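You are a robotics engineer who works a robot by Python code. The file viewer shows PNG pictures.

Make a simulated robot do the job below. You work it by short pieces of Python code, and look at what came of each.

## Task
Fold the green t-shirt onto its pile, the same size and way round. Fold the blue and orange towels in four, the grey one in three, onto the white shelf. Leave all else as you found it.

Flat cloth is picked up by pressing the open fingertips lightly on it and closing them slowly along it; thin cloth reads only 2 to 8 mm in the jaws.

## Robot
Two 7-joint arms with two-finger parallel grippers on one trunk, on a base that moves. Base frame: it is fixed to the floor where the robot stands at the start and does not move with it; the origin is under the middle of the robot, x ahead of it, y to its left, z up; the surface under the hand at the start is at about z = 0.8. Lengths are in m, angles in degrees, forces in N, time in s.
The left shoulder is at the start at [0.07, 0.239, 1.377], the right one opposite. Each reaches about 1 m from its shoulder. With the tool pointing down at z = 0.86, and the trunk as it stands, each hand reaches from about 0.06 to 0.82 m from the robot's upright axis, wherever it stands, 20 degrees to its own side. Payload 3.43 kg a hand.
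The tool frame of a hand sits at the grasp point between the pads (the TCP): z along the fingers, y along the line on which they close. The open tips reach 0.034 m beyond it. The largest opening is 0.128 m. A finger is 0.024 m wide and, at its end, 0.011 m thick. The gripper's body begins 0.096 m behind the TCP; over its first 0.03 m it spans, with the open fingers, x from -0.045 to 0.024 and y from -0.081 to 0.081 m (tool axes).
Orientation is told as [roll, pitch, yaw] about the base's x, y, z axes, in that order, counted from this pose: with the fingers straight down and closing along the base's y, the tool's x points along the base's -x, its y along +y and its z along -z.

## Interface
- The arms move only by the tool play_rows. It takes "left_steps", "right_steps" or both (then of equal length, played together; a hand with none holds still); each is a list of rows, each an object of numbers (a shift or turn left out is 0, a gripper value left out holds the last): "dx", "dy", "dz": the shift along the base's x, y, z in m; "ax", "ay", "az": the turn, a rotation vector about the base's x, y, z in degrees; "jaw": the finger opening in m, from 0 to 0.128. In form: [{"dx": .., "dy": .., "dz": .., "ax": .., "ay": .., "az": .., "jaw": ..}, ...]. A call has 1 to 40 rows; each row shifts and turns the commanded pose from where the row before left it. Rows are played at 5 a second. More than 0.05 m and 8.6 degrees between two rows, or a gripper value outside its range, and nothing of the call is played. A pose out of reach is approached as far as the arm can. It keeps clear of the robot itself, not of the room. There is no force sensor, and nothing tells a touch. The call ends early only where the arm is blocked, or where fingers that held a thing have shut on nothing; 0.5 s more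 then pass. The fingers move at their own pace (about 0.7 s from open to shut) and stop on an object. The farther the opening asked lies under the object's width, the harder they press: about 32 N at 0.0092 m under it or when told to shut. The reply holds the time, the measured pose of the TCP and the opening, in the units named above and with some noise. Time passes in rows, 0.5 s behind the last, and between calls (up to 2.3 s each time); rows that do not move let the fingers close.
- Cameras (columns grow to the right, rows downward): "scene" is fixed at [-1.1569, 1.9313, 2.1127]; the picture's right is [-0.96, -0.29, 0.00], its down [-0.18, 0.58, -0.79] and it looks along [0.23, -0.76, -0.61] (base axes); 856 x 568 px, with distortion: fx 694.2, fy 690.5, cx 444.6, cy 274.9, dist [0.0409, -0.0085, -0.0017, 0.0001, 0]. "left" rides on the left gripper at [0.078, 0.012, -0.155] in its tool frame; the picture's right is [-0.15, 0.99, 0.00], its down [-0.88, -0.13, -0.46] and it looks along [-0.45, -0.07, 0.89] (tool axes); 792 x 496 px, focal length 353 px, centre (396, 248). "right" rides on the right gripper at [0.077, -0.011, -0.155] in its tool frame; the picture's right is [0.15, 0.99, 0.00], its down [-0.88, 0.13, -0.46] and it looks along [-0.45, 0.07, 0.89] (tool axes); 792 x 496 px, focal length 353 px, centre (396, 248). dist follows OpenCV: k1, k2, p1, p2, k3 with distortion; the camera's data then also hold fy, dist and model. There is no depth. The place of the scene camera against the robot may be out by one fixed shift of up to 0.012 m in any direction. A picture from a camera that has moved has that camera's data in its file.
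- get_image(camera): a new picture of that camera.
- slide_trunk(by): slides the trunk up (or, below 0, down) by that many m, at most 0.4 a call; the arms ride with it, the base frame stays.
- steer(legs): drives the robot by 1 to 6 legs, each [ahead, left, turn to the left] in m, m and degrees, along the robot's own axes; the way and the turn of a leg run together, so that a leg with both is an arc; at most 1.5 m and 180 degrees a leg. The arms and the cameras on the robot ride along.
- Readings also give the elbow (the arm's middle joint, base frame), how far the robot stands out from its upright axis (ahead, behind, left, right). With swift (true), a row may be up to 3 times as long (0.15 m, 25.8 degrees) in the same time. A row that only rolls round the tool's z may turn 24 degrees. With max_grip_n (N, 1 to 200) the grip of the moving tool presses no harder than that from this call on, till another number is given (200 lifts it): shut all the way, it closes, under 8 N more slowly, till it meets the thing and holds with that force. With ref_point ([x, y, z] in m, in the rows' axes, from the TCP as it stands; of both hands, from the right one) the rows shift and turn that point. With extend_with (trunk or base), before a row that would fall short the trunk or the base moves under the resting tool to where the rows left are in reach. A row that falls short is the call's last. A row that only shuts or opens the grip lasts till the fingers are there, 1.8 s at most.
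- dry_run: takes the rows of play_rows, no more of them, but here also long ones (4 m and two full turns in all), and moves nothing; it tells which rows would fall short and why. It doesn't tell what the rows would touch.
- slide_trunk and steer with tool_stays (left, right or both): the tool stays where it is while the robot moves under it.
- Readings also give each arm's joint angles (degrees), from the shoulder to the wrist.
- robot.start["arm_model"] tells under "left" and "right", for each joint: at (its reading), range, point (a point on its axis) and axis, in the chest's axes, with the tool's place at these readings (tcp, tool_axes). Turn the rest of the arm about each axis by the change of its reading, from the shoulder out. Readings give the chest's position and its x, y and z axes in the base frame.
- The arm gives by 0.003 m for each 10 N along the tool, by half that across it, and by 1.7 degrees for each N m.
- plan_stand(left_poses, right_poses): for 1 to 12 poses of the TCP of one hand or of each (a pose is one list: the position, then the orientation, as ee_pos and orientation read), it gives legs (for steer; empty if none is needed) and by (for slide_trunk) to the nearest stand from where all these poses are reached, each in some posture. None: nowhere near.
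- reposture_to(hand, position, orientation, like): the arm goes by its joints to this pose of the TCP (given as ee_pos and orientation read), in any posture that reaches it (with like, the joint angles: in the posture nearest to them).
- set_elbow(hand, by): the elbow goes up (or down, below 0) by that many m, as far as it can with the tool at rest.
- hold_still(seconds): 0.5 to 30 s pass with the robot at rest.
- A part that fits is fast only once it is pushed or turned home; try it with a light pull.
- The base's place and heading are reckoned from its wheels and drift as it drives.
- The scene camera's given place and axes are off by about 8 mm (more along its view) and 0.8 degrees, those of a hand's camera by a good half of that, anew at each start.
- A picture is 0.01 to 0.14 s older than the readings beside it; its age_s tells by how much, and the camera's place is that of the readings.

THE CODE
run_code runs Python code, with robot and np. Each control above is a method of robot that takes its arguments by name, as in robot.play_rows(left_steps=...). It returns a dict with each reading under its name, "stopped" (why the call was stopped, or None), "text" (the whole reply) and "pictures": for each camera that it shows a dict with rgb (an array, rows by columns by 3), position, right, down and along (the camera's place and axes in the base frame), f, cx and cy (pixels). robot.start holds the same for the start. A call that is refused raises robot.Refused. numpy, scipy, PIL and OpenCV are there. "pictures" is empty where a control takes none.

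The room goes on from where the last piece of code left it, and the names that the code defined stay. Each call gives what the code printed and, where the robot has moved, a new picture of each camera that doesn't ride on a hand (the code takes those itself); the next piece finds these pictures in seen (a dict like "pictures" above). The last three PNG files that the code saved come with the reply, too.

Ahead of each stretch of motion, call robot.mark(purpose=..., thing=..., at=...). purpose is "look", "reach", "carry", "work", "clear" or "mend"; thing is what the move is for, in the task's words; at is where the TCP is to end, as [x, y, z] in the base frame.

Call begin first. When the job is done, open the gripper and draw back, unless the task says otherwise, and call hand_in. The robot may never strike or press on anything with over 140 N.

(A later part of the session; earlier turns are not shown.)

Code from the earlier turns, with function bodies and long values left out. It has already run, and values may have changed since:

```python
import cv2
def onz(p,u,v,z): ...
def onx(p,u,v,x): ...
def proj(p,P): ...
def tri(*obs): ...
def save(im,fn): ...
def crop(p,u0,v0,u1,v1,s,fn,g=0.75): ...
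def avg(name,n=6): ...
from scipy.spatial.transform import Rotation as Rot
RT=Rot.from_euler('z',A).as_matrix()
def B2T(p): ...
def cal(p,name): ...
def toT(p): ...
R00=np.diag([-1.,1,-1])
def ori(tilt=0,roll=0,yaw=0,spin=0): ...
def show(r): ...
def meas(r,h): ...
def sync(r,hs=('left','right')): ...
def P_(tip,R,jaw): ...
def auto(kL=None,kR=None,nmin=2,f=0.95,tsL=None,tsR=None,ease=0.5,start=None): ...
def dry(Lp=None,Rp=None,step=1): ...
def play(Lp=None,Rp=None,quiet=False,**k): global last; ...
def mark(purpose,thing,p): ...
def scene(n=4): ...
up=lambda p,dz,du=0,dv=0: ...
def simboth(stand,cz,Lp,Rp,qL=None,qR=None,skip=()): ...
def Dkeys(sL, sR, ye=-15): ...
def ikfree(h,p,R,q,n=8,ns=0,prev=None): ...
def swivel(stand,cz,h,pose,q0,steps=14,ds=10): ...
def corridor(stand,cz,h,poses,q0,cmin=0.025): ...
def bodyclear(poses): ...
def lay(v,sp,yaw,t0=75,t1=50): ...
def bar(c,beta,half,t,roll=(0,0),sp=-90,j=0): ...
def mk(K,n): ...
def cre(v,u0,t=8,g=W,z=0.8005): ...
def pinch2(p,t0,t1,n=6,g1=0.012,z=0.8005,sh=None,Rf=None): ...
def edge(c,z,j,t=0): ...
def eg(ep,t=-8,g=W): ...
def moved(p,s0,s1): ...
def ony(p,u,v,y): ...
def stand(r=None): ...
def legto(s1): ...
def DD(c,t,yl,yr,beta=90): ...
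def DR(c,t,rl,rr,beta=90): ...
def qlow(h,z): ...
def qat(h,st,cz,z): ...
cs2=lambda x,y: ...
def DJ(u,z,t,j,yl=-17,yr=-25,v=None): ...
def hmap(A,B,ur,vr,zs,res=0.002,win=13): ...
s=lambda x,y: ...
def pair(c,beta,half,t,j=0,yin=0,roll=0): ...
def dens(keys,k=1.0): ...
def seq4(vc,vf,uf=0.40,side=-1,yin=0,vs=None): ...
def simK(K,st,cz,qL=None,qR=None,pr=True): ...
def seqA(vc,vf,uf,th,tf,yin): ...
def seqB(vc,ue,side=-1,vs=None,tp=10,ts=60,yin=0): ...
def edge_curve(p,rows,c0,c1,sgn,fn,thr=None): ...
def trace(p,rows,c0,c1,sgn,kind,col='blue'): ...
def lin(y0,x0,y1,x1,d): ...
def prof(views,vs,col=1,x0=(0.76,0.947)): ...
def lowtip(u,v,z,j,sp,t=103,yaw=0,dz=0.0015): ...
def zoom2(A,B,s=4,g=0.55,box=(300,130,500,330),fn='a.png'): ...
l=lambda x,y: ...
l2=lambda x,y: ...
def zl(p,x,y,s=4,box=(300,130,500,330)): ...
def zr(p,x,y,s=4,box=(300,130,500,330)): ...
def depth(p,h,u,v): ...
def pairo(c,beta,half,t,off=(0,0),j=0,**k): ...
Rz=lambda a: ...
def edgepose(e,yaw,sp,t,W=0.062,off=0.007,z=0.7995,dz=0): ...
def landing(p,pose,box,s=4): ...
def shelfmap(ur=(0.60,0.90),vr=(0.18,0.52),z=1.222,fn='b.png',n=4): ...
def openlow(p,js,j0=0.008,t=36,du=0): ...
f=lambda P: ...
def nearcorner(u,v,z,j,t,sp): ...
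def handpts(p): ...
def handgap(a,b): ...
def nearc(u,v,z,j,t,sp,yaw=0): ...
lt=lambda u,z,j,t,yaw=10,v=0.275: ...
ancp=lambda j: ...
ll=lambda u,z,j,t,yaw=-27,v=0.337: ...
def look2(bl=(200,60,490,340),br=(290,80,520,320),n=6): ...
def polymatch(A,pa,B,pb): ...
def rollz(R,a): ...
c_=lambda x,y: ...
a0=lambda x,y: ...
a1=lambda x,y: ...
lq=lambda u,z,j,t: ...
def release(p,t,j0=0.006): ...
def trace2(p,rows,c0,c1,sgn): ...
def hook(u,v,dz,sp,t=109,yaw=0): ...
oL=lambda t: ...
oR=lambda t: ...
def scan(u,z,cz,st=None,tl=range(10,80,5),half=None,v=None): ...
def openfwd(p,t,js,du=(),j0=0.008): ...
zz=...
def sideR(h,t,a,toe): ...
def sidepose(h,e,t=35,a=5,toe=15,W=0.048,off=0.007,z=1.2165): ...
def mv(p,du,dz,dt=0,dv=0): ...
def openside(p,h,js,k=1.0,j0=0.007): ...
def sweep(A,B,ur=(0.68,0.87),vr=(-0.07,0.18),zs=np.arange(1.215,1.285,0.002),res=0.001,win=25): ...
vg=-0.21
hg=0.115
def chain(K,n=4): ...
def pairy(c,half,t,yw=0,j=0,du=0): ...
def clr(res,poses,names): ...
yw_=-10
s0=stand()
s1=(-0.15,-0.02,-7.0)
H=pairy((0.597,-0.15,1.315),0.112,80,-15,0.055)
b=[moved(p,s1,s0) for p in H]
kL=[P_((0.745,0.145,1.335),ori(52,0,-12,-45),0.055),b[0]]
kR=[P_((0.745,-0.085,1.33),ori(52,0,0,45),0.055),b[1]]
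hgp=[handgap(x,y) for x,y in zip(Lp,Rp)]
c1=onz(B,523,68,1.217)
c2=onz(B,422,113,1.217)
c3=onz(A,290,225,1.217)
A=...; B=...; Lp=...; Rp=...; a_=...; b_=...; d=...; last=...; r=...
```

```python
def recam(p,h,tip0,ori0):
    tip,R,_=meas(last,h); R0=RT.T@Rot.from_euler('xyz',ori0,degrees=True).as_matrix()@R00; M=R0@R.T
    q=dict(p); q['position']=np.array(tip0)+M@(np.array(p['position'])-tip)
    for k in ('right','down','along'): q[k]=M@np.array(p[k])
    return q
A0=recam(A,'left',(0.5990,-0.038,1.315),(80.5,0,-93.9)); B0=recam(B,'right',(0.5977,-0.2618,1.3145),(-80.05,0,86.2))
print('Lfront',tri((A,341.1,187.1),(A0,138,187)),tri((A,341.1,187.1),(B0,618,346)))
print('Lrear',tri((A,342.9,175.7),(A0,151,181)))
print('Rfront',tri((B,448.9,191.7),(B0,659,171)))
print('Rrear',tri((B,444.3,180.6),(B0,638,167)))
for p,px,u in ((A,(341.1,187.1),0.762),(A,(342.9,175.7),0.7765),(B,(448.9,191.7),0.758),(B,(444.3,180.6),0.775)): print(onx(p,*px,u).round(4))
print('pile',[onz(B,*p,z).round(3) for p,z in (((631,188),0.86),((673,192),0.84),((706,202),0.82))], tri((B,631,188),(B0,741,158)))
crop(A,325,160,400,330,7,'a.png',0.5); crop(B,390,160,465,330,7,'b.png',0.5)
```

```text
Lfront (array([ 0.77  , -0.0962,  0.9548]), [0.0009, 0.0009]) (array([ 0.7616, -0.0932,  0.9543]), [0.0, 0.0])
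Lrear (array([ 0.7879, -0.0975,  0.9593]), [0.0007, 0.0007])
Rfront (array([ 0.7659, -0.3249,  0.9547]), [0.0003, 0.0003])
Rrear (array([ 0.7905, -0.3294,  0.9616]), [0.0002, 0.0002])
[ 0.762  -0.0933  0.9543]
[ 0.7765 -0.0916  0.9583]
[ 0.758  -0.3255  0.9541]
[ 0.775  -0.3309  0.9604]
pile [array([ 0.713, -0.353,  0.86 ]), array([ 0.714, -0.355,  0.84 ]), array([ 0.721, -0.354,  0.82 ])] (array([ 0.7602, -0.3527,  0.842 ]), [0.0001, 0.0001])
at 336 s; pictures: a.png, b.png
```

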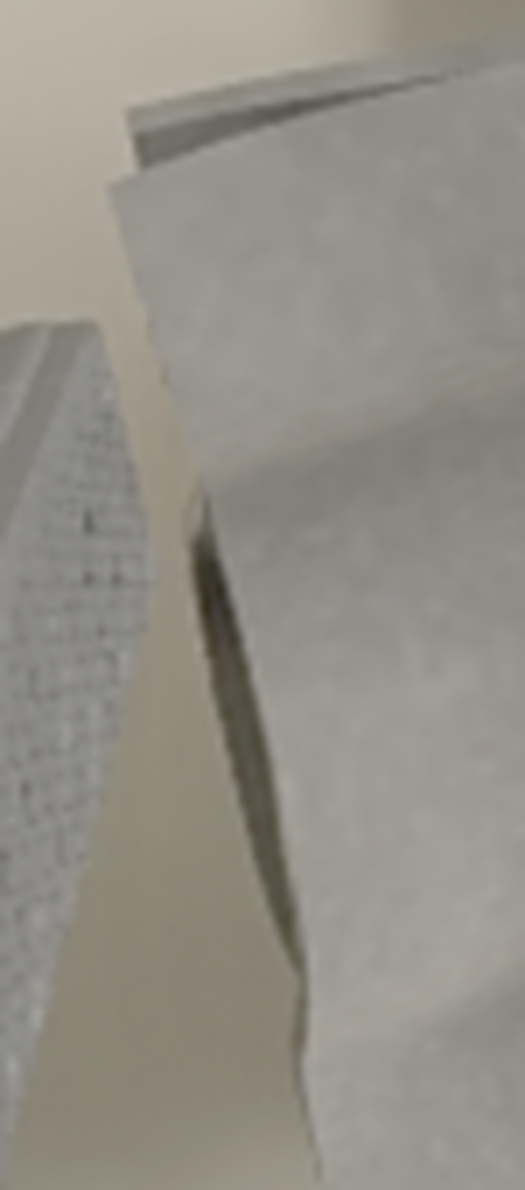

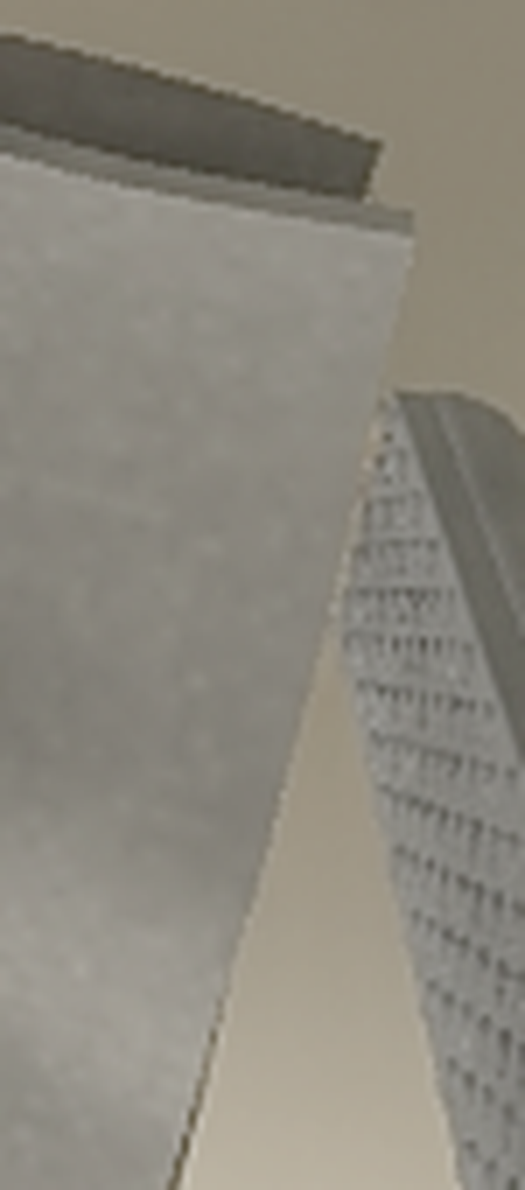

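```python
yw_=-9
uL,vL,uR,vR,ez=0.775,-0.104,0.776,-0.316,0.9545
gL=lowtip(uL,vL,ez-0.006,0.058,-90,108,yw_); gR=lowtip(uR,vR,ez-0.006,0.058,90,108,yw_)
Lp,Rp=auto([up(gL,0,-0.03,0.004),gL],[up(gR,0,-0.03,0.003),gR],nmin=5)
a_,b_,d=simboth(stand(),1.09,Lp,Rp,skip=('wtow',)); print(a_[:2],b_[:2],d,clr(b_,Rp,('pile','dark','table')))
r=dry(Lp,Rp)
if 'every row' in r['text'] and b_[1][0]>0.008:
    mark('reach','grey towel',Rp[-1]); play(Lp,Rp)
    A=toT(cal(avg('left',8),'left')); B=toT(cal(avg('right',8),'right'))
    crop(A,270,120,480,330,6,'a.png',0.5); crop(B,310,120,520,330,6,'b.png',0.5)
```

```text
((35, 2, 4), (0.039, 'fore', 'table', 2)) ((38, 3, 0), (0.021, 'cam', 'pile', 2)) 0.21 {'pile': (0.021, 'cam', 2), 'dark': (0.137, 'upper', 0), 'table': (0.039, 'fore', 2)}
every row is in reach
stopped None t 337.0
left tipT [ 0.7666 -0.1025  0.9763] ori [108.2, 0.0, -87.9] gap 0.0584 q [87.6, 10.0, -119.7, 73.9, -24.9, -75.5, 38.5] elb [0.38 0.2  1.06]
right tipT [ 0.7681 -0.3144  0.9761] ori [-107.9, 0.1, 92.0] gap 0.0582 q [85.7, 23.8, -115.3, 74.8, -31.8, -68.8, 39.8] elb [ 0.27 -0.46  1.05]
baseT [-0.152 -0.019] -6.8 chest z 1.0923
 err left [ 0.4  0.1 -1.3] [-0.  -0.2  0. ]
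 err right [ 0.9  0.2 -1.5] [-0.1  0.1 -0.1]
at 337 s; pictures: scene, a.png, b.png
```

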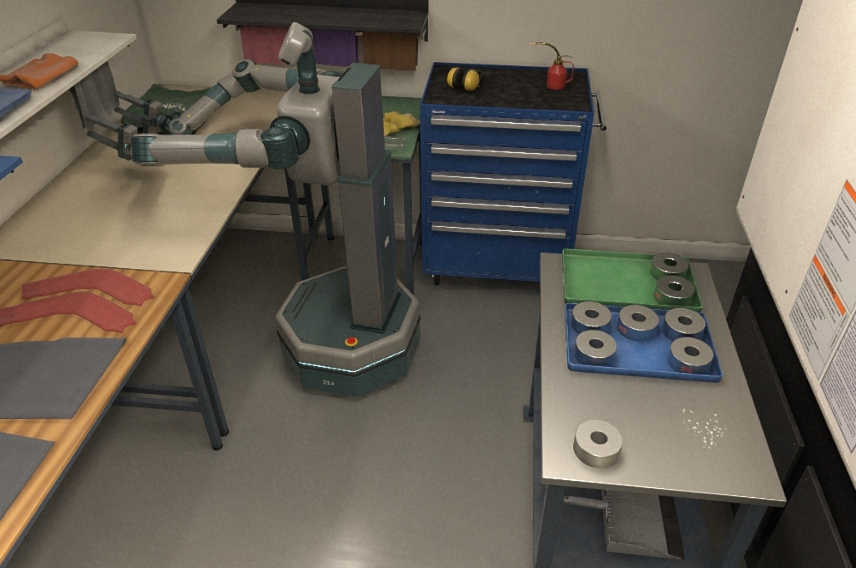

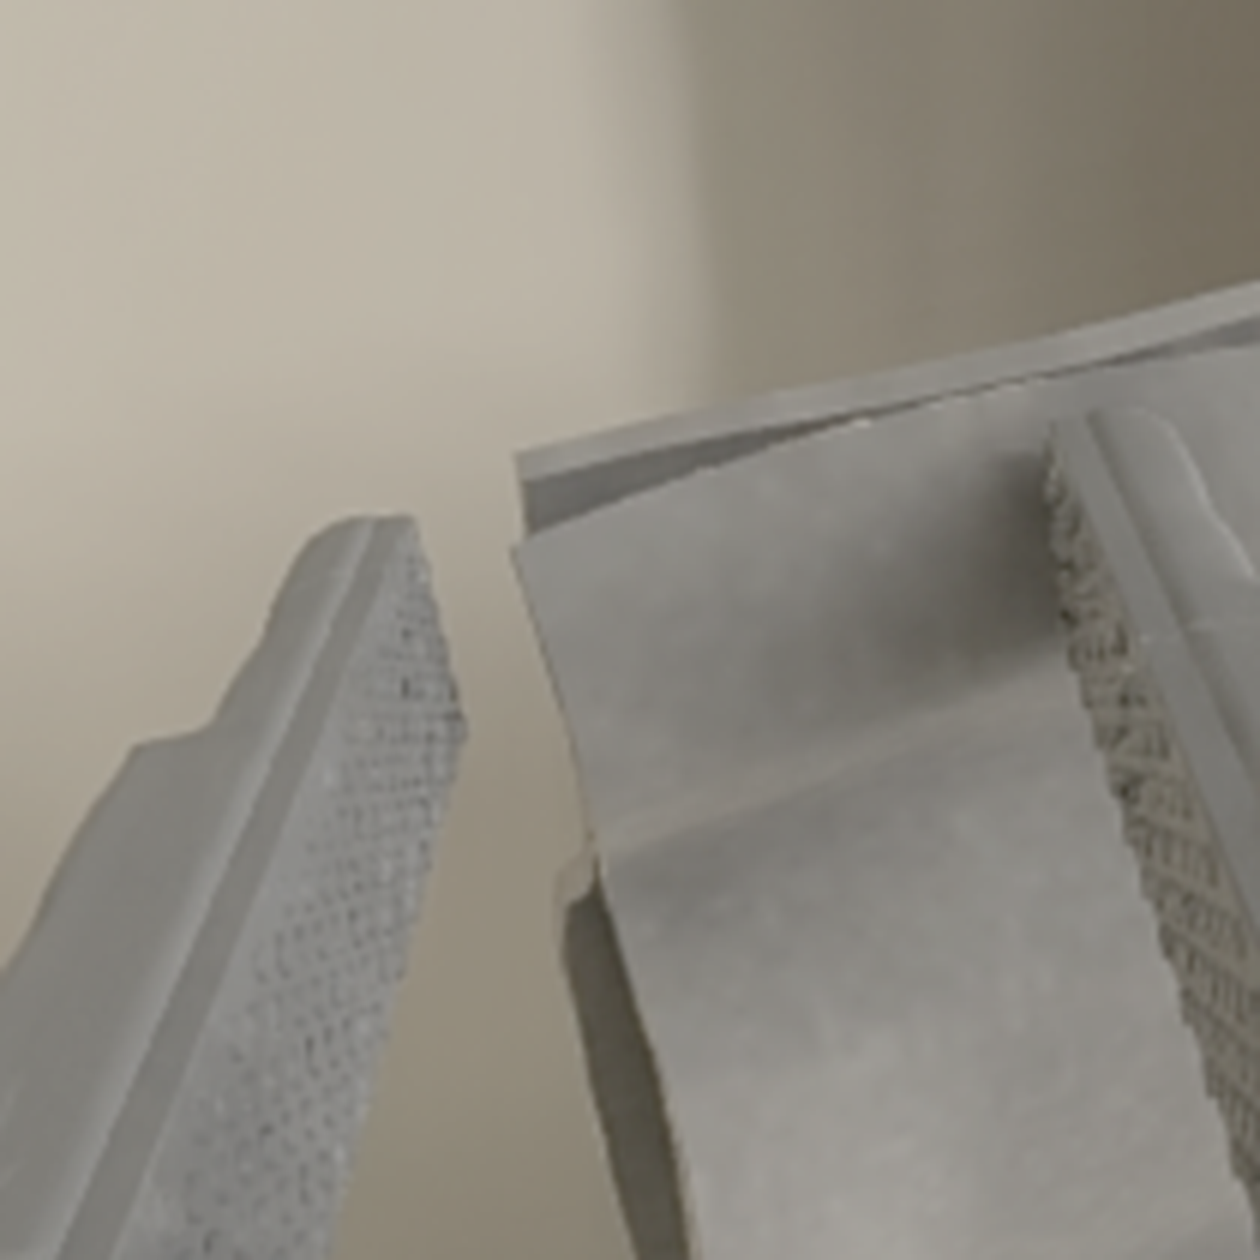

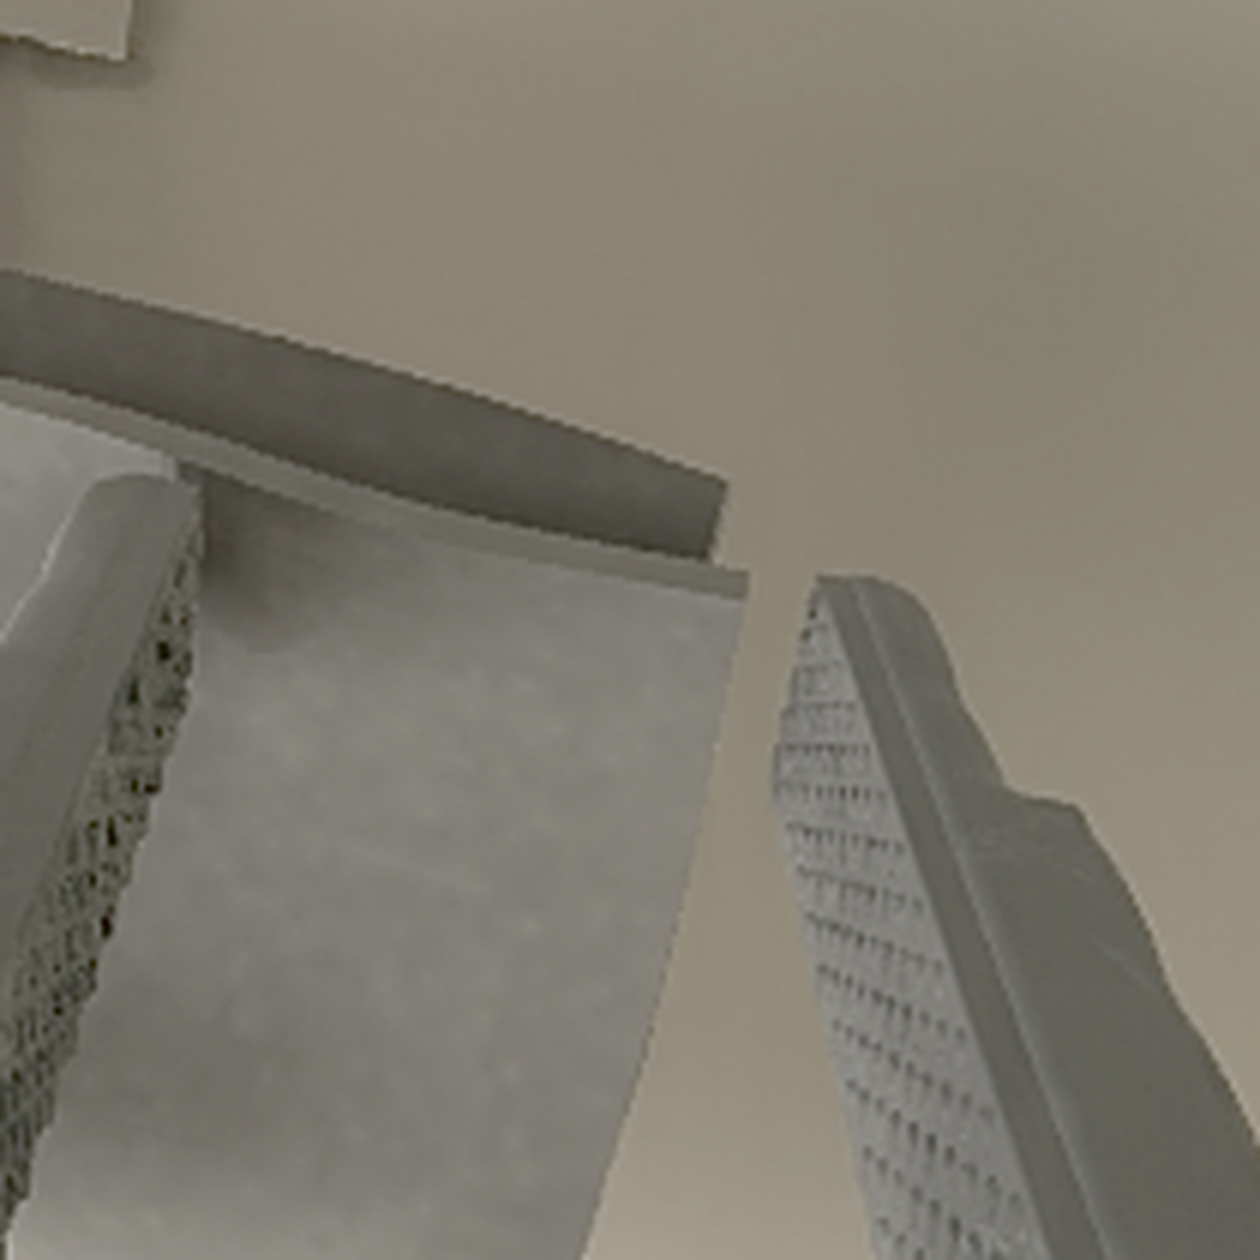

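```python
Lp=hook(uL,vL,ez-0.947-0.001,-90,109,yw_); Rp=hook(uR,vR,ez-0.947-0.001,90,109,yw_)
r=dry(Lp,Rp)
if 'every row' in r['text']:
    mark('reach','grey towel',Rp[-1]); play(Lp,Rp)
    A=toT(cal(avg('left',8),'left')); B=toT(cal(avg('right',8),'right'))
    crop(A,300,110,520,330,6,'a.png',0.5); crop(B,270,110,490,330,6,'b.png',0.5)
```

```text
every row is in reach
stopped None t 343.4
left tipT [ 0.7503 -0.1031  0.9882] ori [108.9, 0.0, -87.9] gap 0.0048 q [88.3, 11.1, -118.8, 78.1, -25.2, -78.2, 36.5] elb [0.38 0.21 1.06]
right tipT [ 0.752  -0.3155  0.9881] ori [-108.7, 0.2, 92.1] gap 0.0048 q [86.4, 25.9, -114.6, 79.4, -32.3, -70.8, 37.8] elb [ 0.26 -0.47  1.05]
baseT [-0.152 -0.019] -6.8 chest z 1.0922
 err left [ 0.8  0.7 -1. ] [0.  0.1 0. ]
 err right [ 1.5  0.3 -1.2] [-0.2  0.3 -0. ]
at 343 s; pictures: scene, a.png, b.png
```

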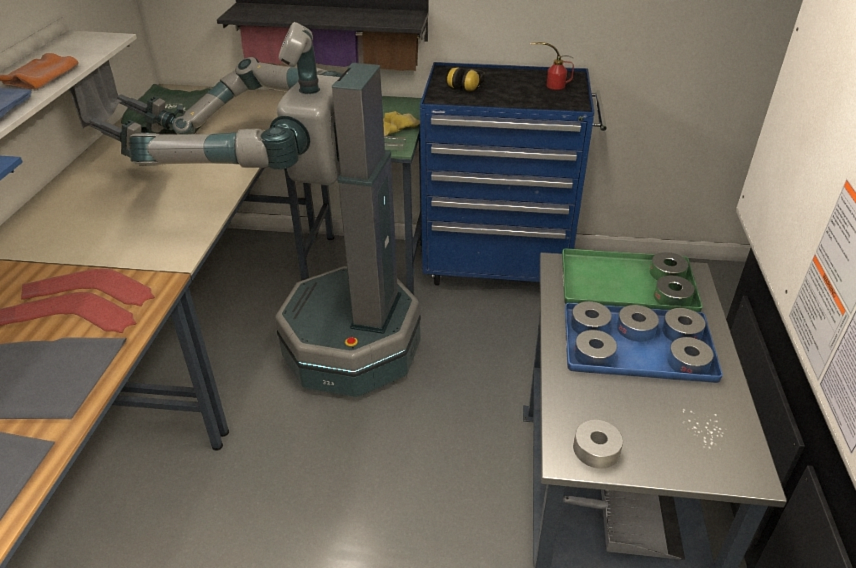

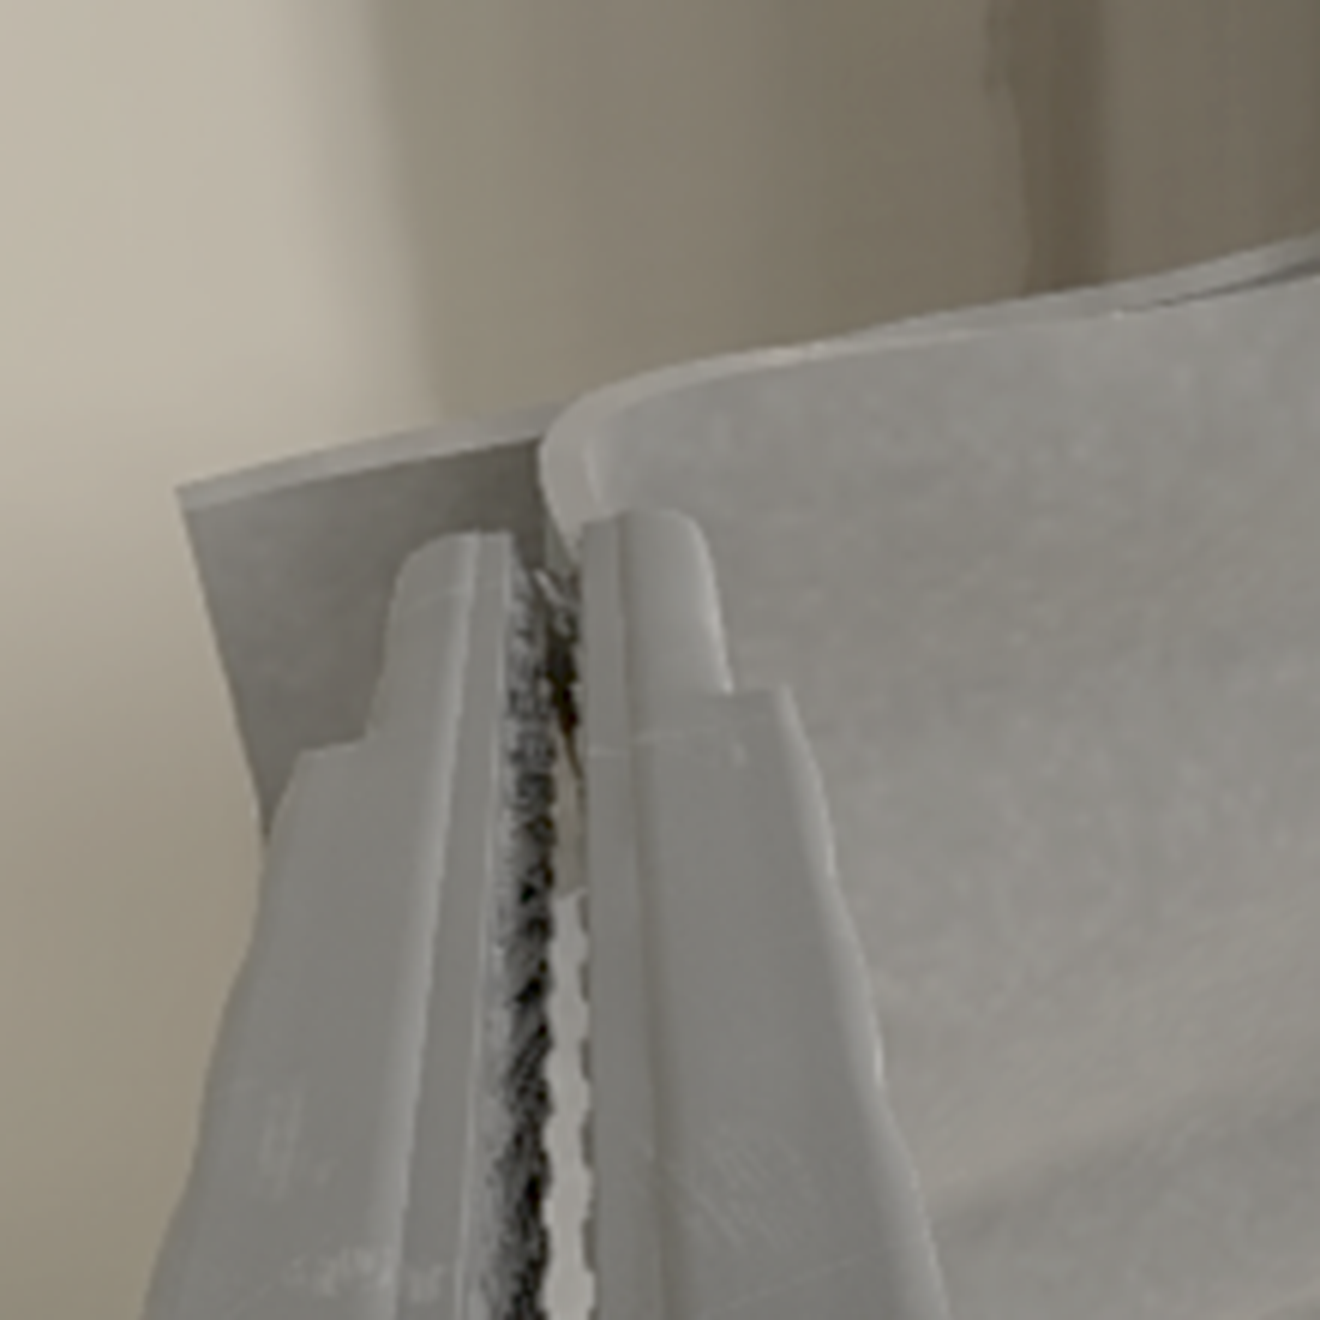

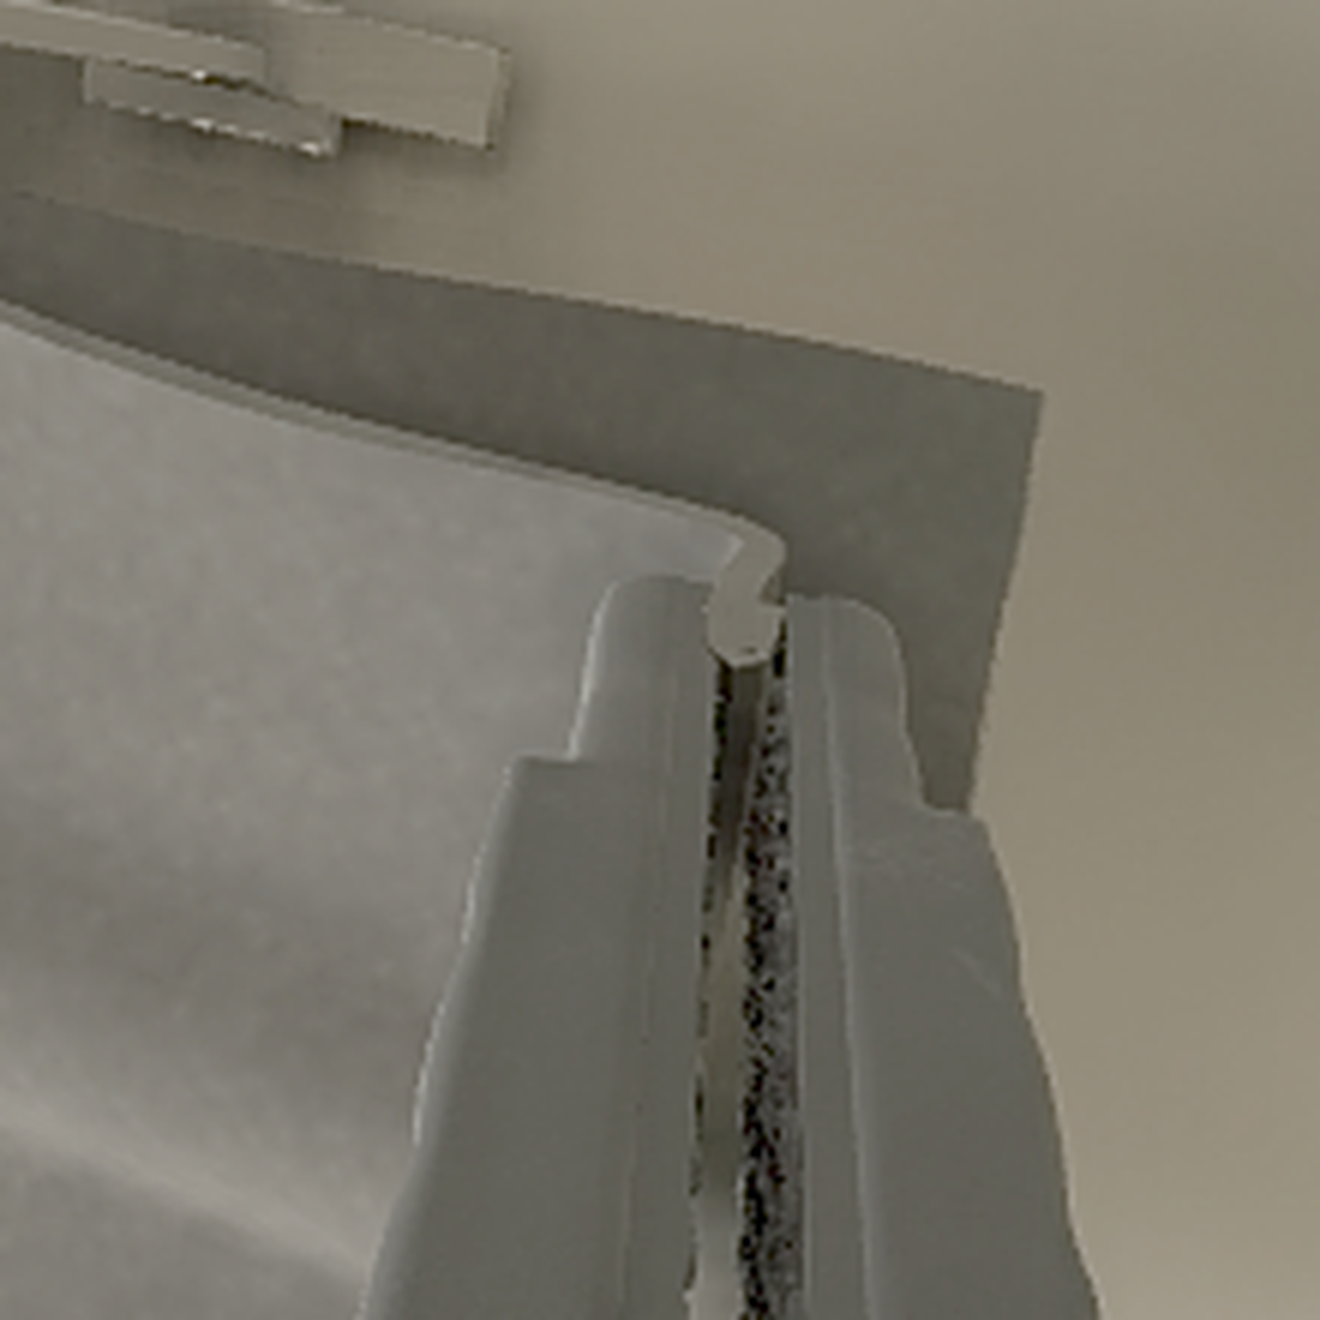

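```python
K=[pairy((0.705,-0.20,1.0),0.108,98,-10),pairy((0.645,-0.176,1.035),0.110,80,-13),pairy((0.597,-0.152,1.085),0.111,64,-15)]
Lp,Rp=auto([k[0] for k in K],[k[1] for k in K],nmin=9)
a_,b_,d=simboth(stand(),1.09,Lp,Rp,skip=('wtow',)); print(a_[:2],b_[:2],d,clr(b_,Rp,('pile','dark','table')))
r=dry(Lp,Rp)
if 'every row' in r['text']:
    mark('carry','grey towel',up(Rp[-1],0.35)); play(Lp,Rp)
    e=B2T(last['right_elbow']); print('elbow',e)
    A=toT(cal(avg('left',4),'left')); B=toT(cal(avg('right',4),'right'))
    save((255*(np.hstack([A['rgb'],B['rgb']])/255.)**0.6).astype(np.uint8),'b.png')
    if not last['stopped'] and min(last['left_finger_gap'],last['right_finger_gap'])>0.002 and e[1]>-0.545:
        last=robot.slide_trunk(by=0.35); show(last); sync(last)
        A=toT(cal(avg('left',2),'left')); B=toT(cal(avg('right',2),'right'))
        save((255*(np.hstack([A['rgb'],B['rgb']])/255.)**0.6).astype(np.uint8),'a.png')
```

```text
((30, 4, 8), (0.064, 'fore', 'table', 0)) ((26, 6, 8), (0.035, 'body', 'pile', 0)) 0.211 {'pile': (0.035, 'body', 0), 'dark': (0.061, 'upper', 6), 'table': (0.064, 'fore', 0)}
every row is in reach
stopped None t 345.9
left tipT [ 0.5976 -0.0401  1.0839] ori [63.9, 0.0, -93.8] gap 0.0044 q [118.9, 29.8, -108.0, 116.5, 44.4, -68.5, 4.4] elb [0.31 0.35 1.27]
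right tipT [ 0.5989 -0.2619  1.0844] ori [-64.1, -0.1, 86.2] gap 0.0048 q [113.7, 31.4, -102.8, 112.1, 43.8, -82.6, 4.8] elb [ 0.22 -0.5   1.24]
baseT [-0.152 -0.019] -6.8 chest z 1.0906
 err left [ 0.6  0.9 -1.1] [0.  0.1 0.1]
 err right [ 1.9  1.1 -0.6] [ 0.1 -0.1  0.1]
elbow [ 0.21698828 -0.50420739  1.238     ]
stopped None t 351.4
left tipT [ 0.5977 -0.04    1.433 ] ori [63.8, 0.0, -93.9] gap 0.0044 q [119.0, 29.8, -108.2, 116.7, 44.4, -68.4, 4.6] elb [0.31 0.35 1.62]
right tipT [ 0.5988 -0.2619  1.4333] ori [-64.1, -0.1, 86.2] gap 0.0048 q [113.6, 31.5, -102.8, 112.4, 43.7, -82.8, 5.0] elb [ 0.22 -0.5   1.59]
baseT [-0.152 -0.019] -6.8 chest z 1.4405
at 352 s; pictures: scene, b.png, a.png
```

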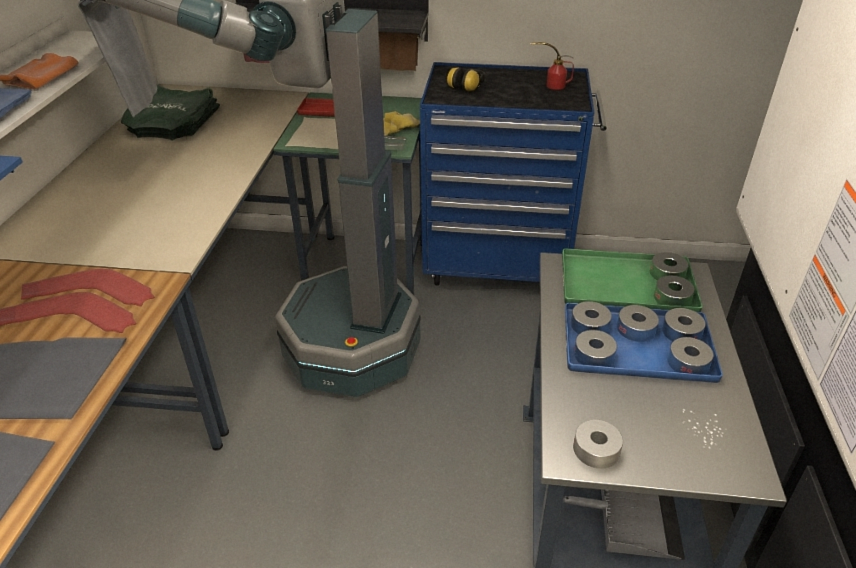

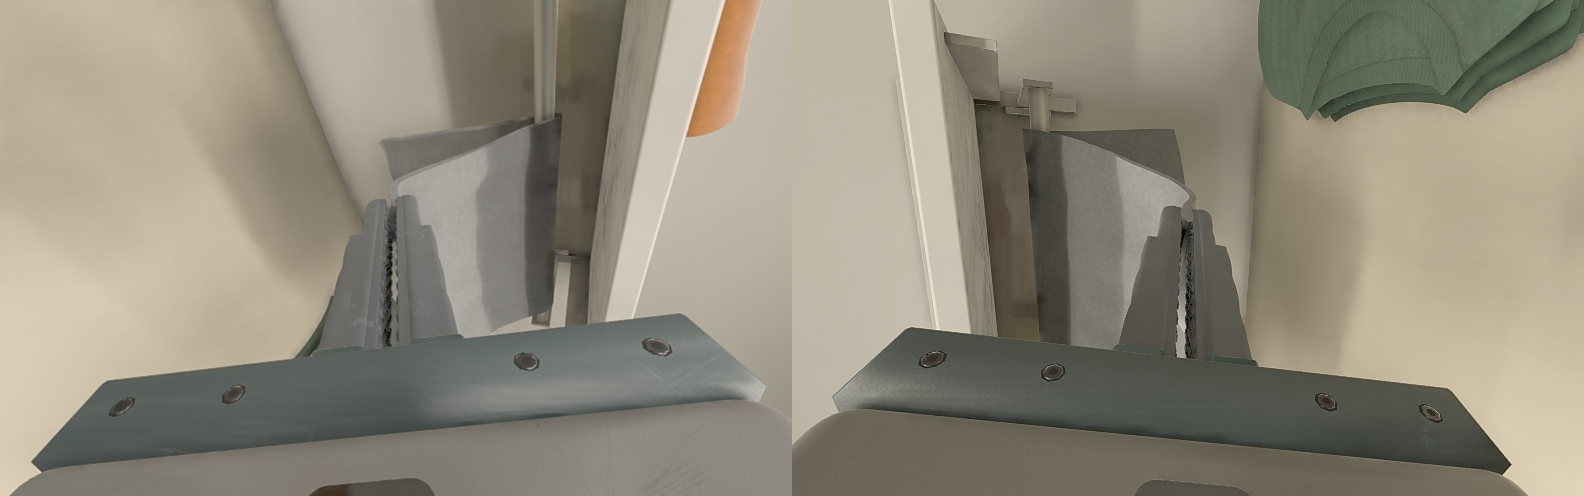

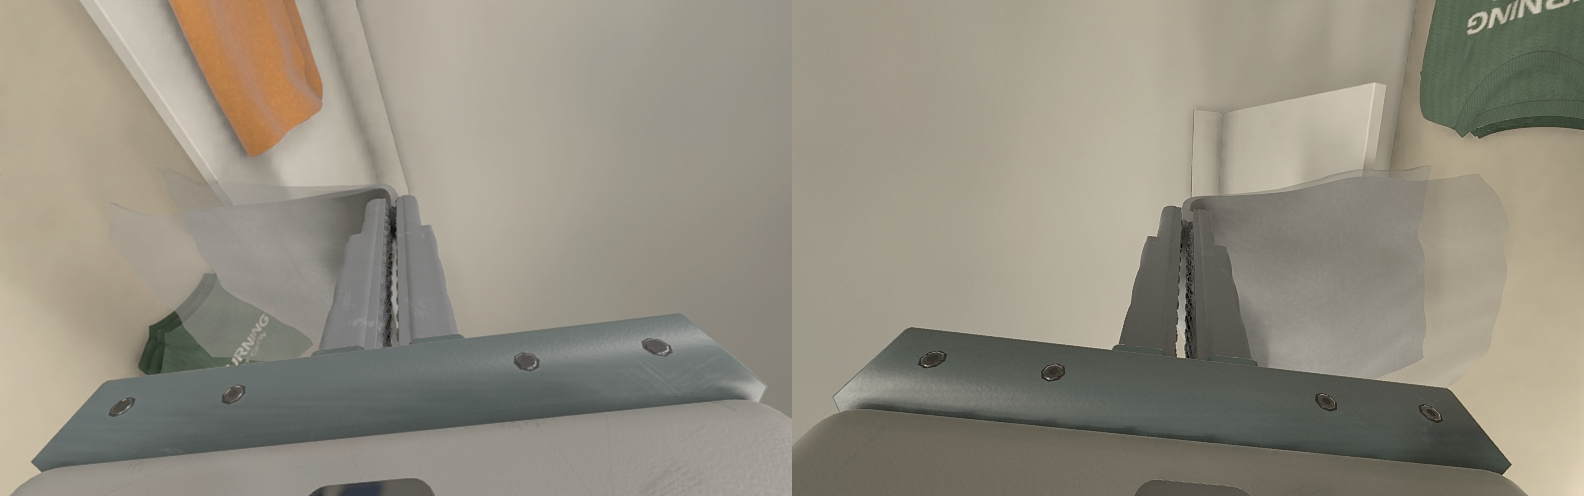

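```python
vg=-0.218; hg=0.112
K=[pairy((0.60,-0.195,1.475),hg,66,-9),pairy((0.622,vg,1.515),hg,68,-4),pairy((0.672,vg,1.555),hg,72,-2)]
Lp,Rp=auto([k[0] for k in K],[k[1] for k in K],nmin=11,ease=0.8)
a_,b_,d=simboth(stand(),1.44,Lp,Rp,skip=('wtow',)); print(a_[:2],b_[:2],d)
r=dry(Lp,Rp)
if 'every row' in r['text']:
    mark('carry','grey towel',Rp[-1]); play(Lp,Rp)
    A=toT(cal(avg('left',2),'left')); B=toT(cal(avg('right',2),'right'))
    save((255*(np.hstack([A['rgb'],B['rgb']])/255.)**0.6).astype(np.uint8),'a.png')
```

```text
((30, 4, 0), (0.274, 'body', 'white', 0)) ((33, 6, 0), (0.265, 'upper', 'rwall', 5)) 0.217
every row is in reach
stopped None t 358.4
left tipT [ 0.6717 -0.1073  1.5556] ori [72.1, 0.2, -81.2] gap 0.0044 q [122.7, 12.9, -105.2, 90.9, 48.5, -75.1, 2.1] elb [0.31 0.23 1.66]
right tipT [ 0.6718 -0.3309  1.5558] ori [-71.8, 0.0, 99.0] gap 0.0046 q [117.3, 40.1, -99.1, 97.3, 47.9, -56.7, -20.4] elb [ 0.17 -0.55  1.6 ]
baseT [-0.152 -0.019] -6.8 chest z 1.4403
 err left [-0.3 -1.3  0.6] [ 0.2 -0.1 -0.3]
 err right [-0.2 -0.9  0.8] [ 0.   0.2 -0.1]
at 359 s; pictures: scene, a.png
```

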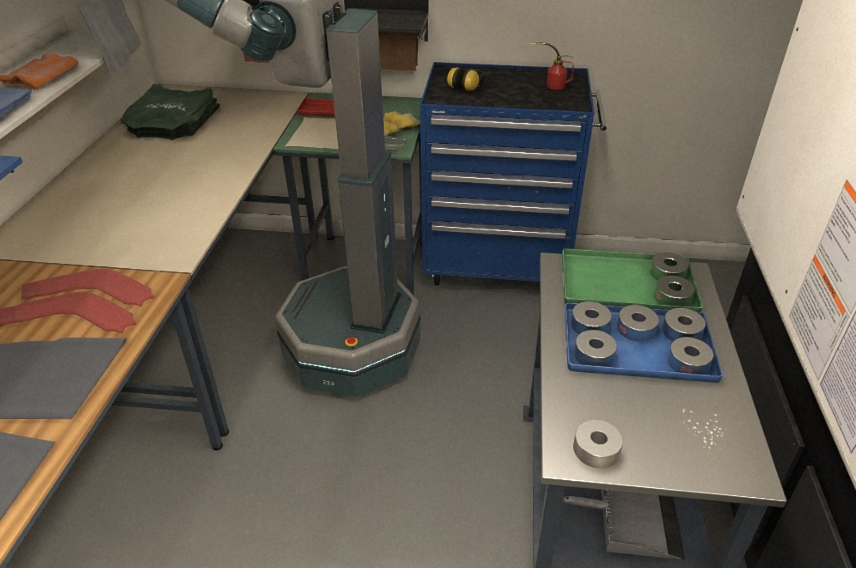

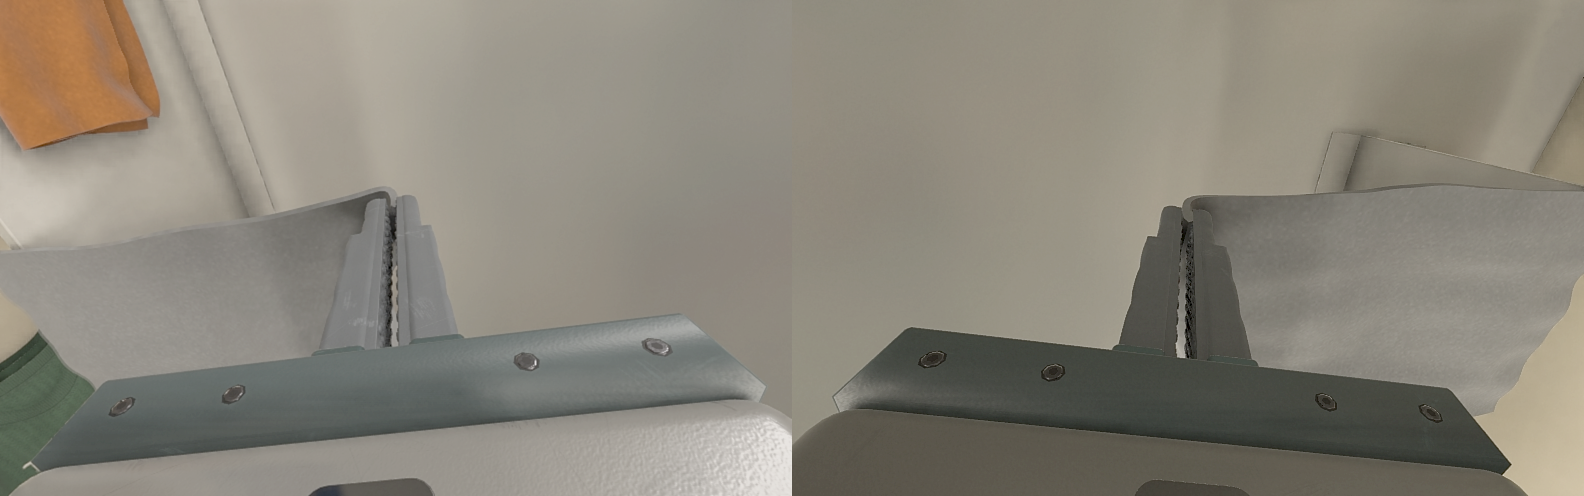

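```python
S=scene(6); A=toT(cal(avg('left',4),'left')); B=toT(cal(avg('right',4),'right'))
crop(S,50,0,170,90,10,'a.png',0.7); crop(B,600,150,792,450,4,'b.png',0.6)
print(tri((B,701,413),(S,116,68)))
for u in (0.62,0.635): print(u,onx(B,701,413,u).round(3),onx(B,790,277,u).round(3),onx(A,2,292,u).round(3),onx(A,90,385,u).round(3),onx(S,139,40,u).round(3), onx(B,790,191,u).round(3), onx(A,5,251,u).round(3))
print(onz(B,567,137,1.217).round(3),onz(B,790,188,1.217).round(3),onz(A,28,149,1.225).round(3))
```

```text
(array([ 0.6234, -0.1334,  1.1829]), [0.0098, 0.0098])
0.62 [ 0.62  -0.153  1.224] [ 0.62  -0.31   1.235] [ 0.62  -0.147  1.216] [ 0.62  -0.26   1.228] [ 0.62  -0.342  1.206] [ 0.62  -0.378  1.309] [ 0.62  -0.106  1.271]
0.635 [ 0.635 -0.123  1.176] [ 0.635 -0.299  1.189] [ 0.635 -0.162  1.166] [ 0.635 -0.289  1.179] [ 0.635 -0.369  1.196] [ 0.635 -0.374  1.272] [ 0.635 -0.116  1.227]
[ 0.914 -0.37   1.217] [ 0.658 -0.372  1.217] [ 0.692 -0.048  1.225]
at 359 s; pictures: a.png, b.png
```

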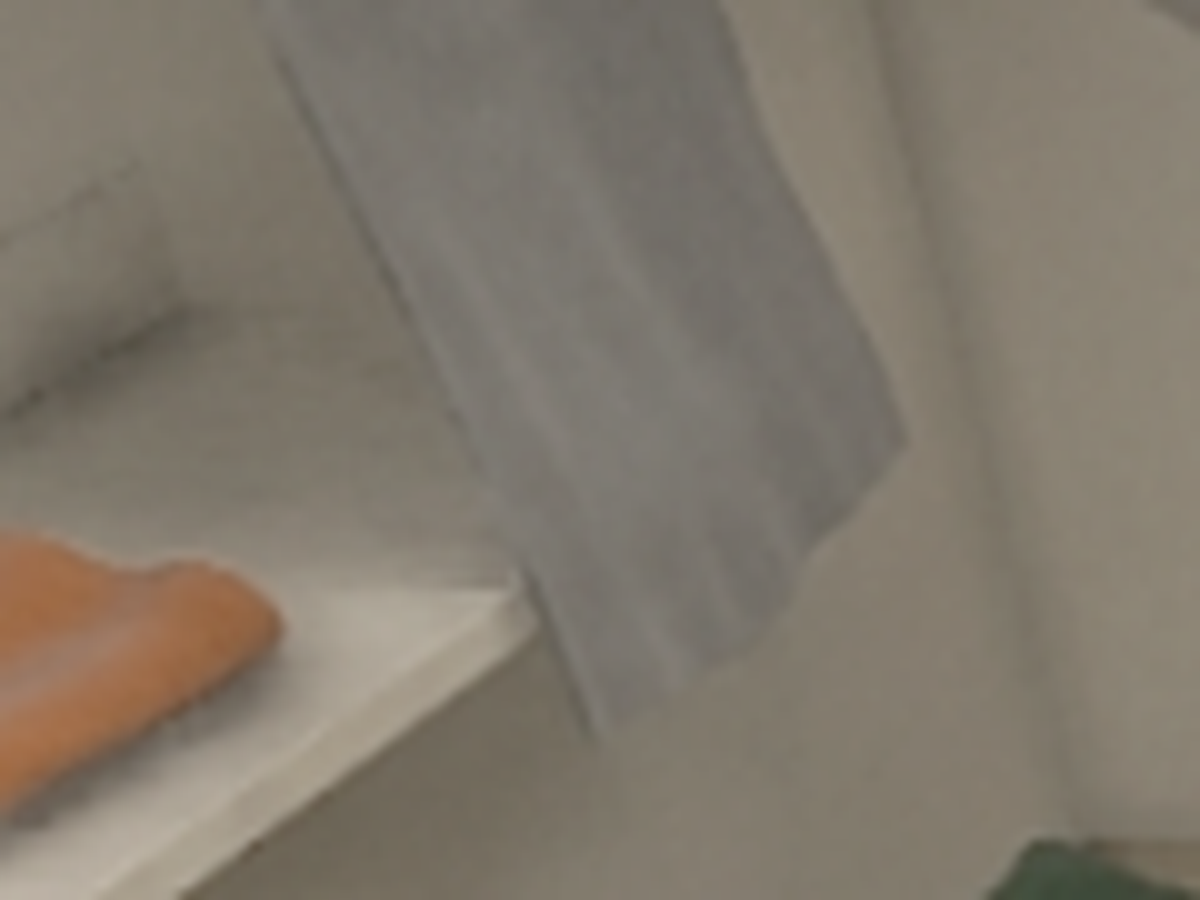

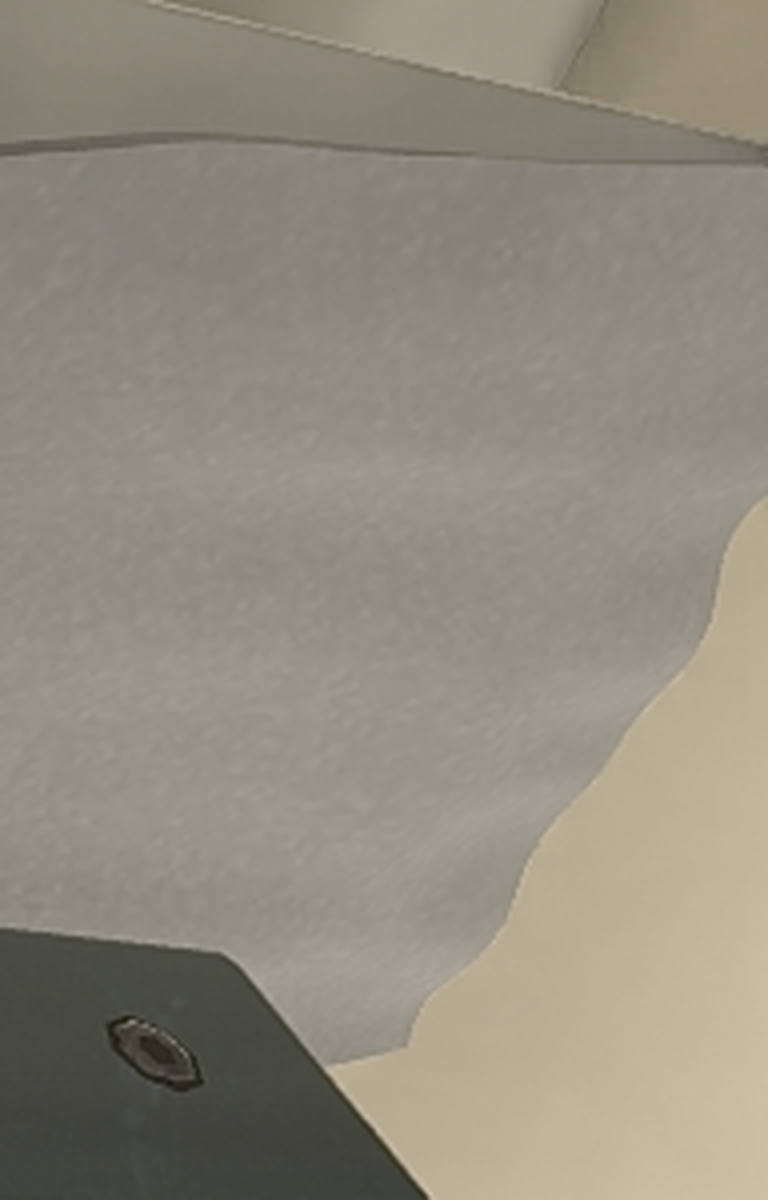

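```python
print(tri((B,701.5,412),(S,109.5,73.5)))
for u in (0.63,0.64,0.65): print(u,onx(B,701.5,412,u).round(3),onx(S,109.5,73.5,u).round(3),onx(S,140.3,43.5,u).round(3),'edge R',onx(B,790,191,u).round(3),'edge L',onx(A,5,251,u).round(3))
print(proj(S,[[0.647,-0.375,1.217],[0.647,-0.12,1.217],[0.9,-0.375,1.217]]))
for px in ((600,194),(640,184),(700,187),(750,190)): print([onx(B,*px,u).round(3) for u in (0.66,0.68)])
```

```text
(array([ 0.6366, -0.119 ,  1.1649]), [0.0022, 0.0022])
0.63 [ 0.63  -0.135  1.192] [ 0.63  -0.112  1.167] [ 0.63  -0.363  1.186] edge R [ 0.63  -0.375  1.284] edge L [ 0.63  -0.112  1.242]
0.64 [ 0.64  -0.115  1.161] [ 0.64  -0.128  1.16 ] [ 0.64  -0.381  1.179] edge R [ 0.64  -0.373  1.259] edge L [ 0.64  -0.119  1.213]
0.65 [ 0.65  -0.096  1.13 ] [ 0.65  -0.144  1.154] [ 0.65  -0.398  1.172] edge R [ 0.65  -0.371  1.234] edge L [ 0.65  -0.126  1.184]
[[135.00995781  33.70412452]
 [101.41076677  58.22287344]
 [ 69.01517731  29.9531336 ]]
[array([ 0.66 , -0.358,  1.421]), array([ 0.68 , -0.353,  1.396])]
[array([ 0.66 , -0.367,  1.389]), array([ 0.68 , -0.362,  1.36 ])]
[array([ 0.66 , -0.367,  1.326]), array([ 0.68 , -0.363,  1.291])]
[array([ 0.66 , -0.368,  1.265]), array([ 0.68 , -0.363,  1.222])]
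at 359 s; pictures: none, as the robot has not moved
```

```python
vg=-0.208
def gp(u,z,t,dz=0.0,du=0.0,v=None,yw=0):
    L,R_=pairy((u,vg if v is None else v,z),hg,t,yw); return [L,up(R_,-dz,du)]
K=[gp(0.70,1.595,76,0.004,v=-0.213,yw=-2),gp(0.77,1.603,81,0.007,yw=-2),gp(0.818,1.614,85,0.008,yw=-3),gp(0.828,1.632,86,0.008,yw=-3)]
Lp,Rp=auto([k[0] for k in K],[k[1] for k in K],nmin=13,ease=0.7,tsL=[0,1.2,2.6,4,5],tsR=[0,1.2,2.6,4,5])
a_,b_,d=simboth(stand(),1.44,Lp,Rp,skip=('wtow',)); print(a_[:2],b_[:2],d)
r=dry(Lp,Rp)
if 'every row' in r['text']:
    mark('carry','grey towel',Rp[-1]); play(Lp,Rp)
    Ss=[toT(cal(avg('scene',1),'scene')) for i in range(4)]
    ims=[cv2.resize(s['rgb'][0:80,10:140],None,fx=6,fy=6,interpolation=cv2.INTER_CUBIC) for s in Ss]
    save((255*(np.vstack([np.hstack(ims[:2]),np.hstack(ims[2:])])/255.)**0.7).astype(np.uint8),'b.png')
    A=toT(cal(avg('left',1),'left')); B=toT(cal(avg('right',1),'right'))
    save((255*(np.hstack([A['rgb'],B['rgb']])/255.)**0.6).astype(np.uint8),'a.png')
```

```text
((28, 4, 12), (0.18, 'hand', 'wall', 12)) ((31, 4, 12), (0.18, 'hand', 'wall', 12)) 0.224
every row is in reach
stopped None t 362.4
left tipT [ 0.828  -0.0966  1.6328] ori [86.2, 0.1, -82.0] gap 0.0042 q [116.5, 6.5, -107.4, 58.1, 36.2, -52.2, -6.3] elb [0.33 0.18 1.62]
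right tipT [ 0.8274 -0.32    1.6244] ori [-85.9, 0.1, 98.0] gap 0.0046 q [111.2, 23.1, -98.2, 61.5, 36.6, -37.1, -21.6] elb [ 0.25 -0.45  1.58]
baseT [-0.152 -0.019] -6.8 chest z 1.4395
 err left [-0.  -0.6  0.8] [ 0.1 -0.2 -0.1]
 err right [-0.6  0.   0.4] [-0.1  0.1 -0.1]
at 364 s; pictures: scene, b.png, a.png
```

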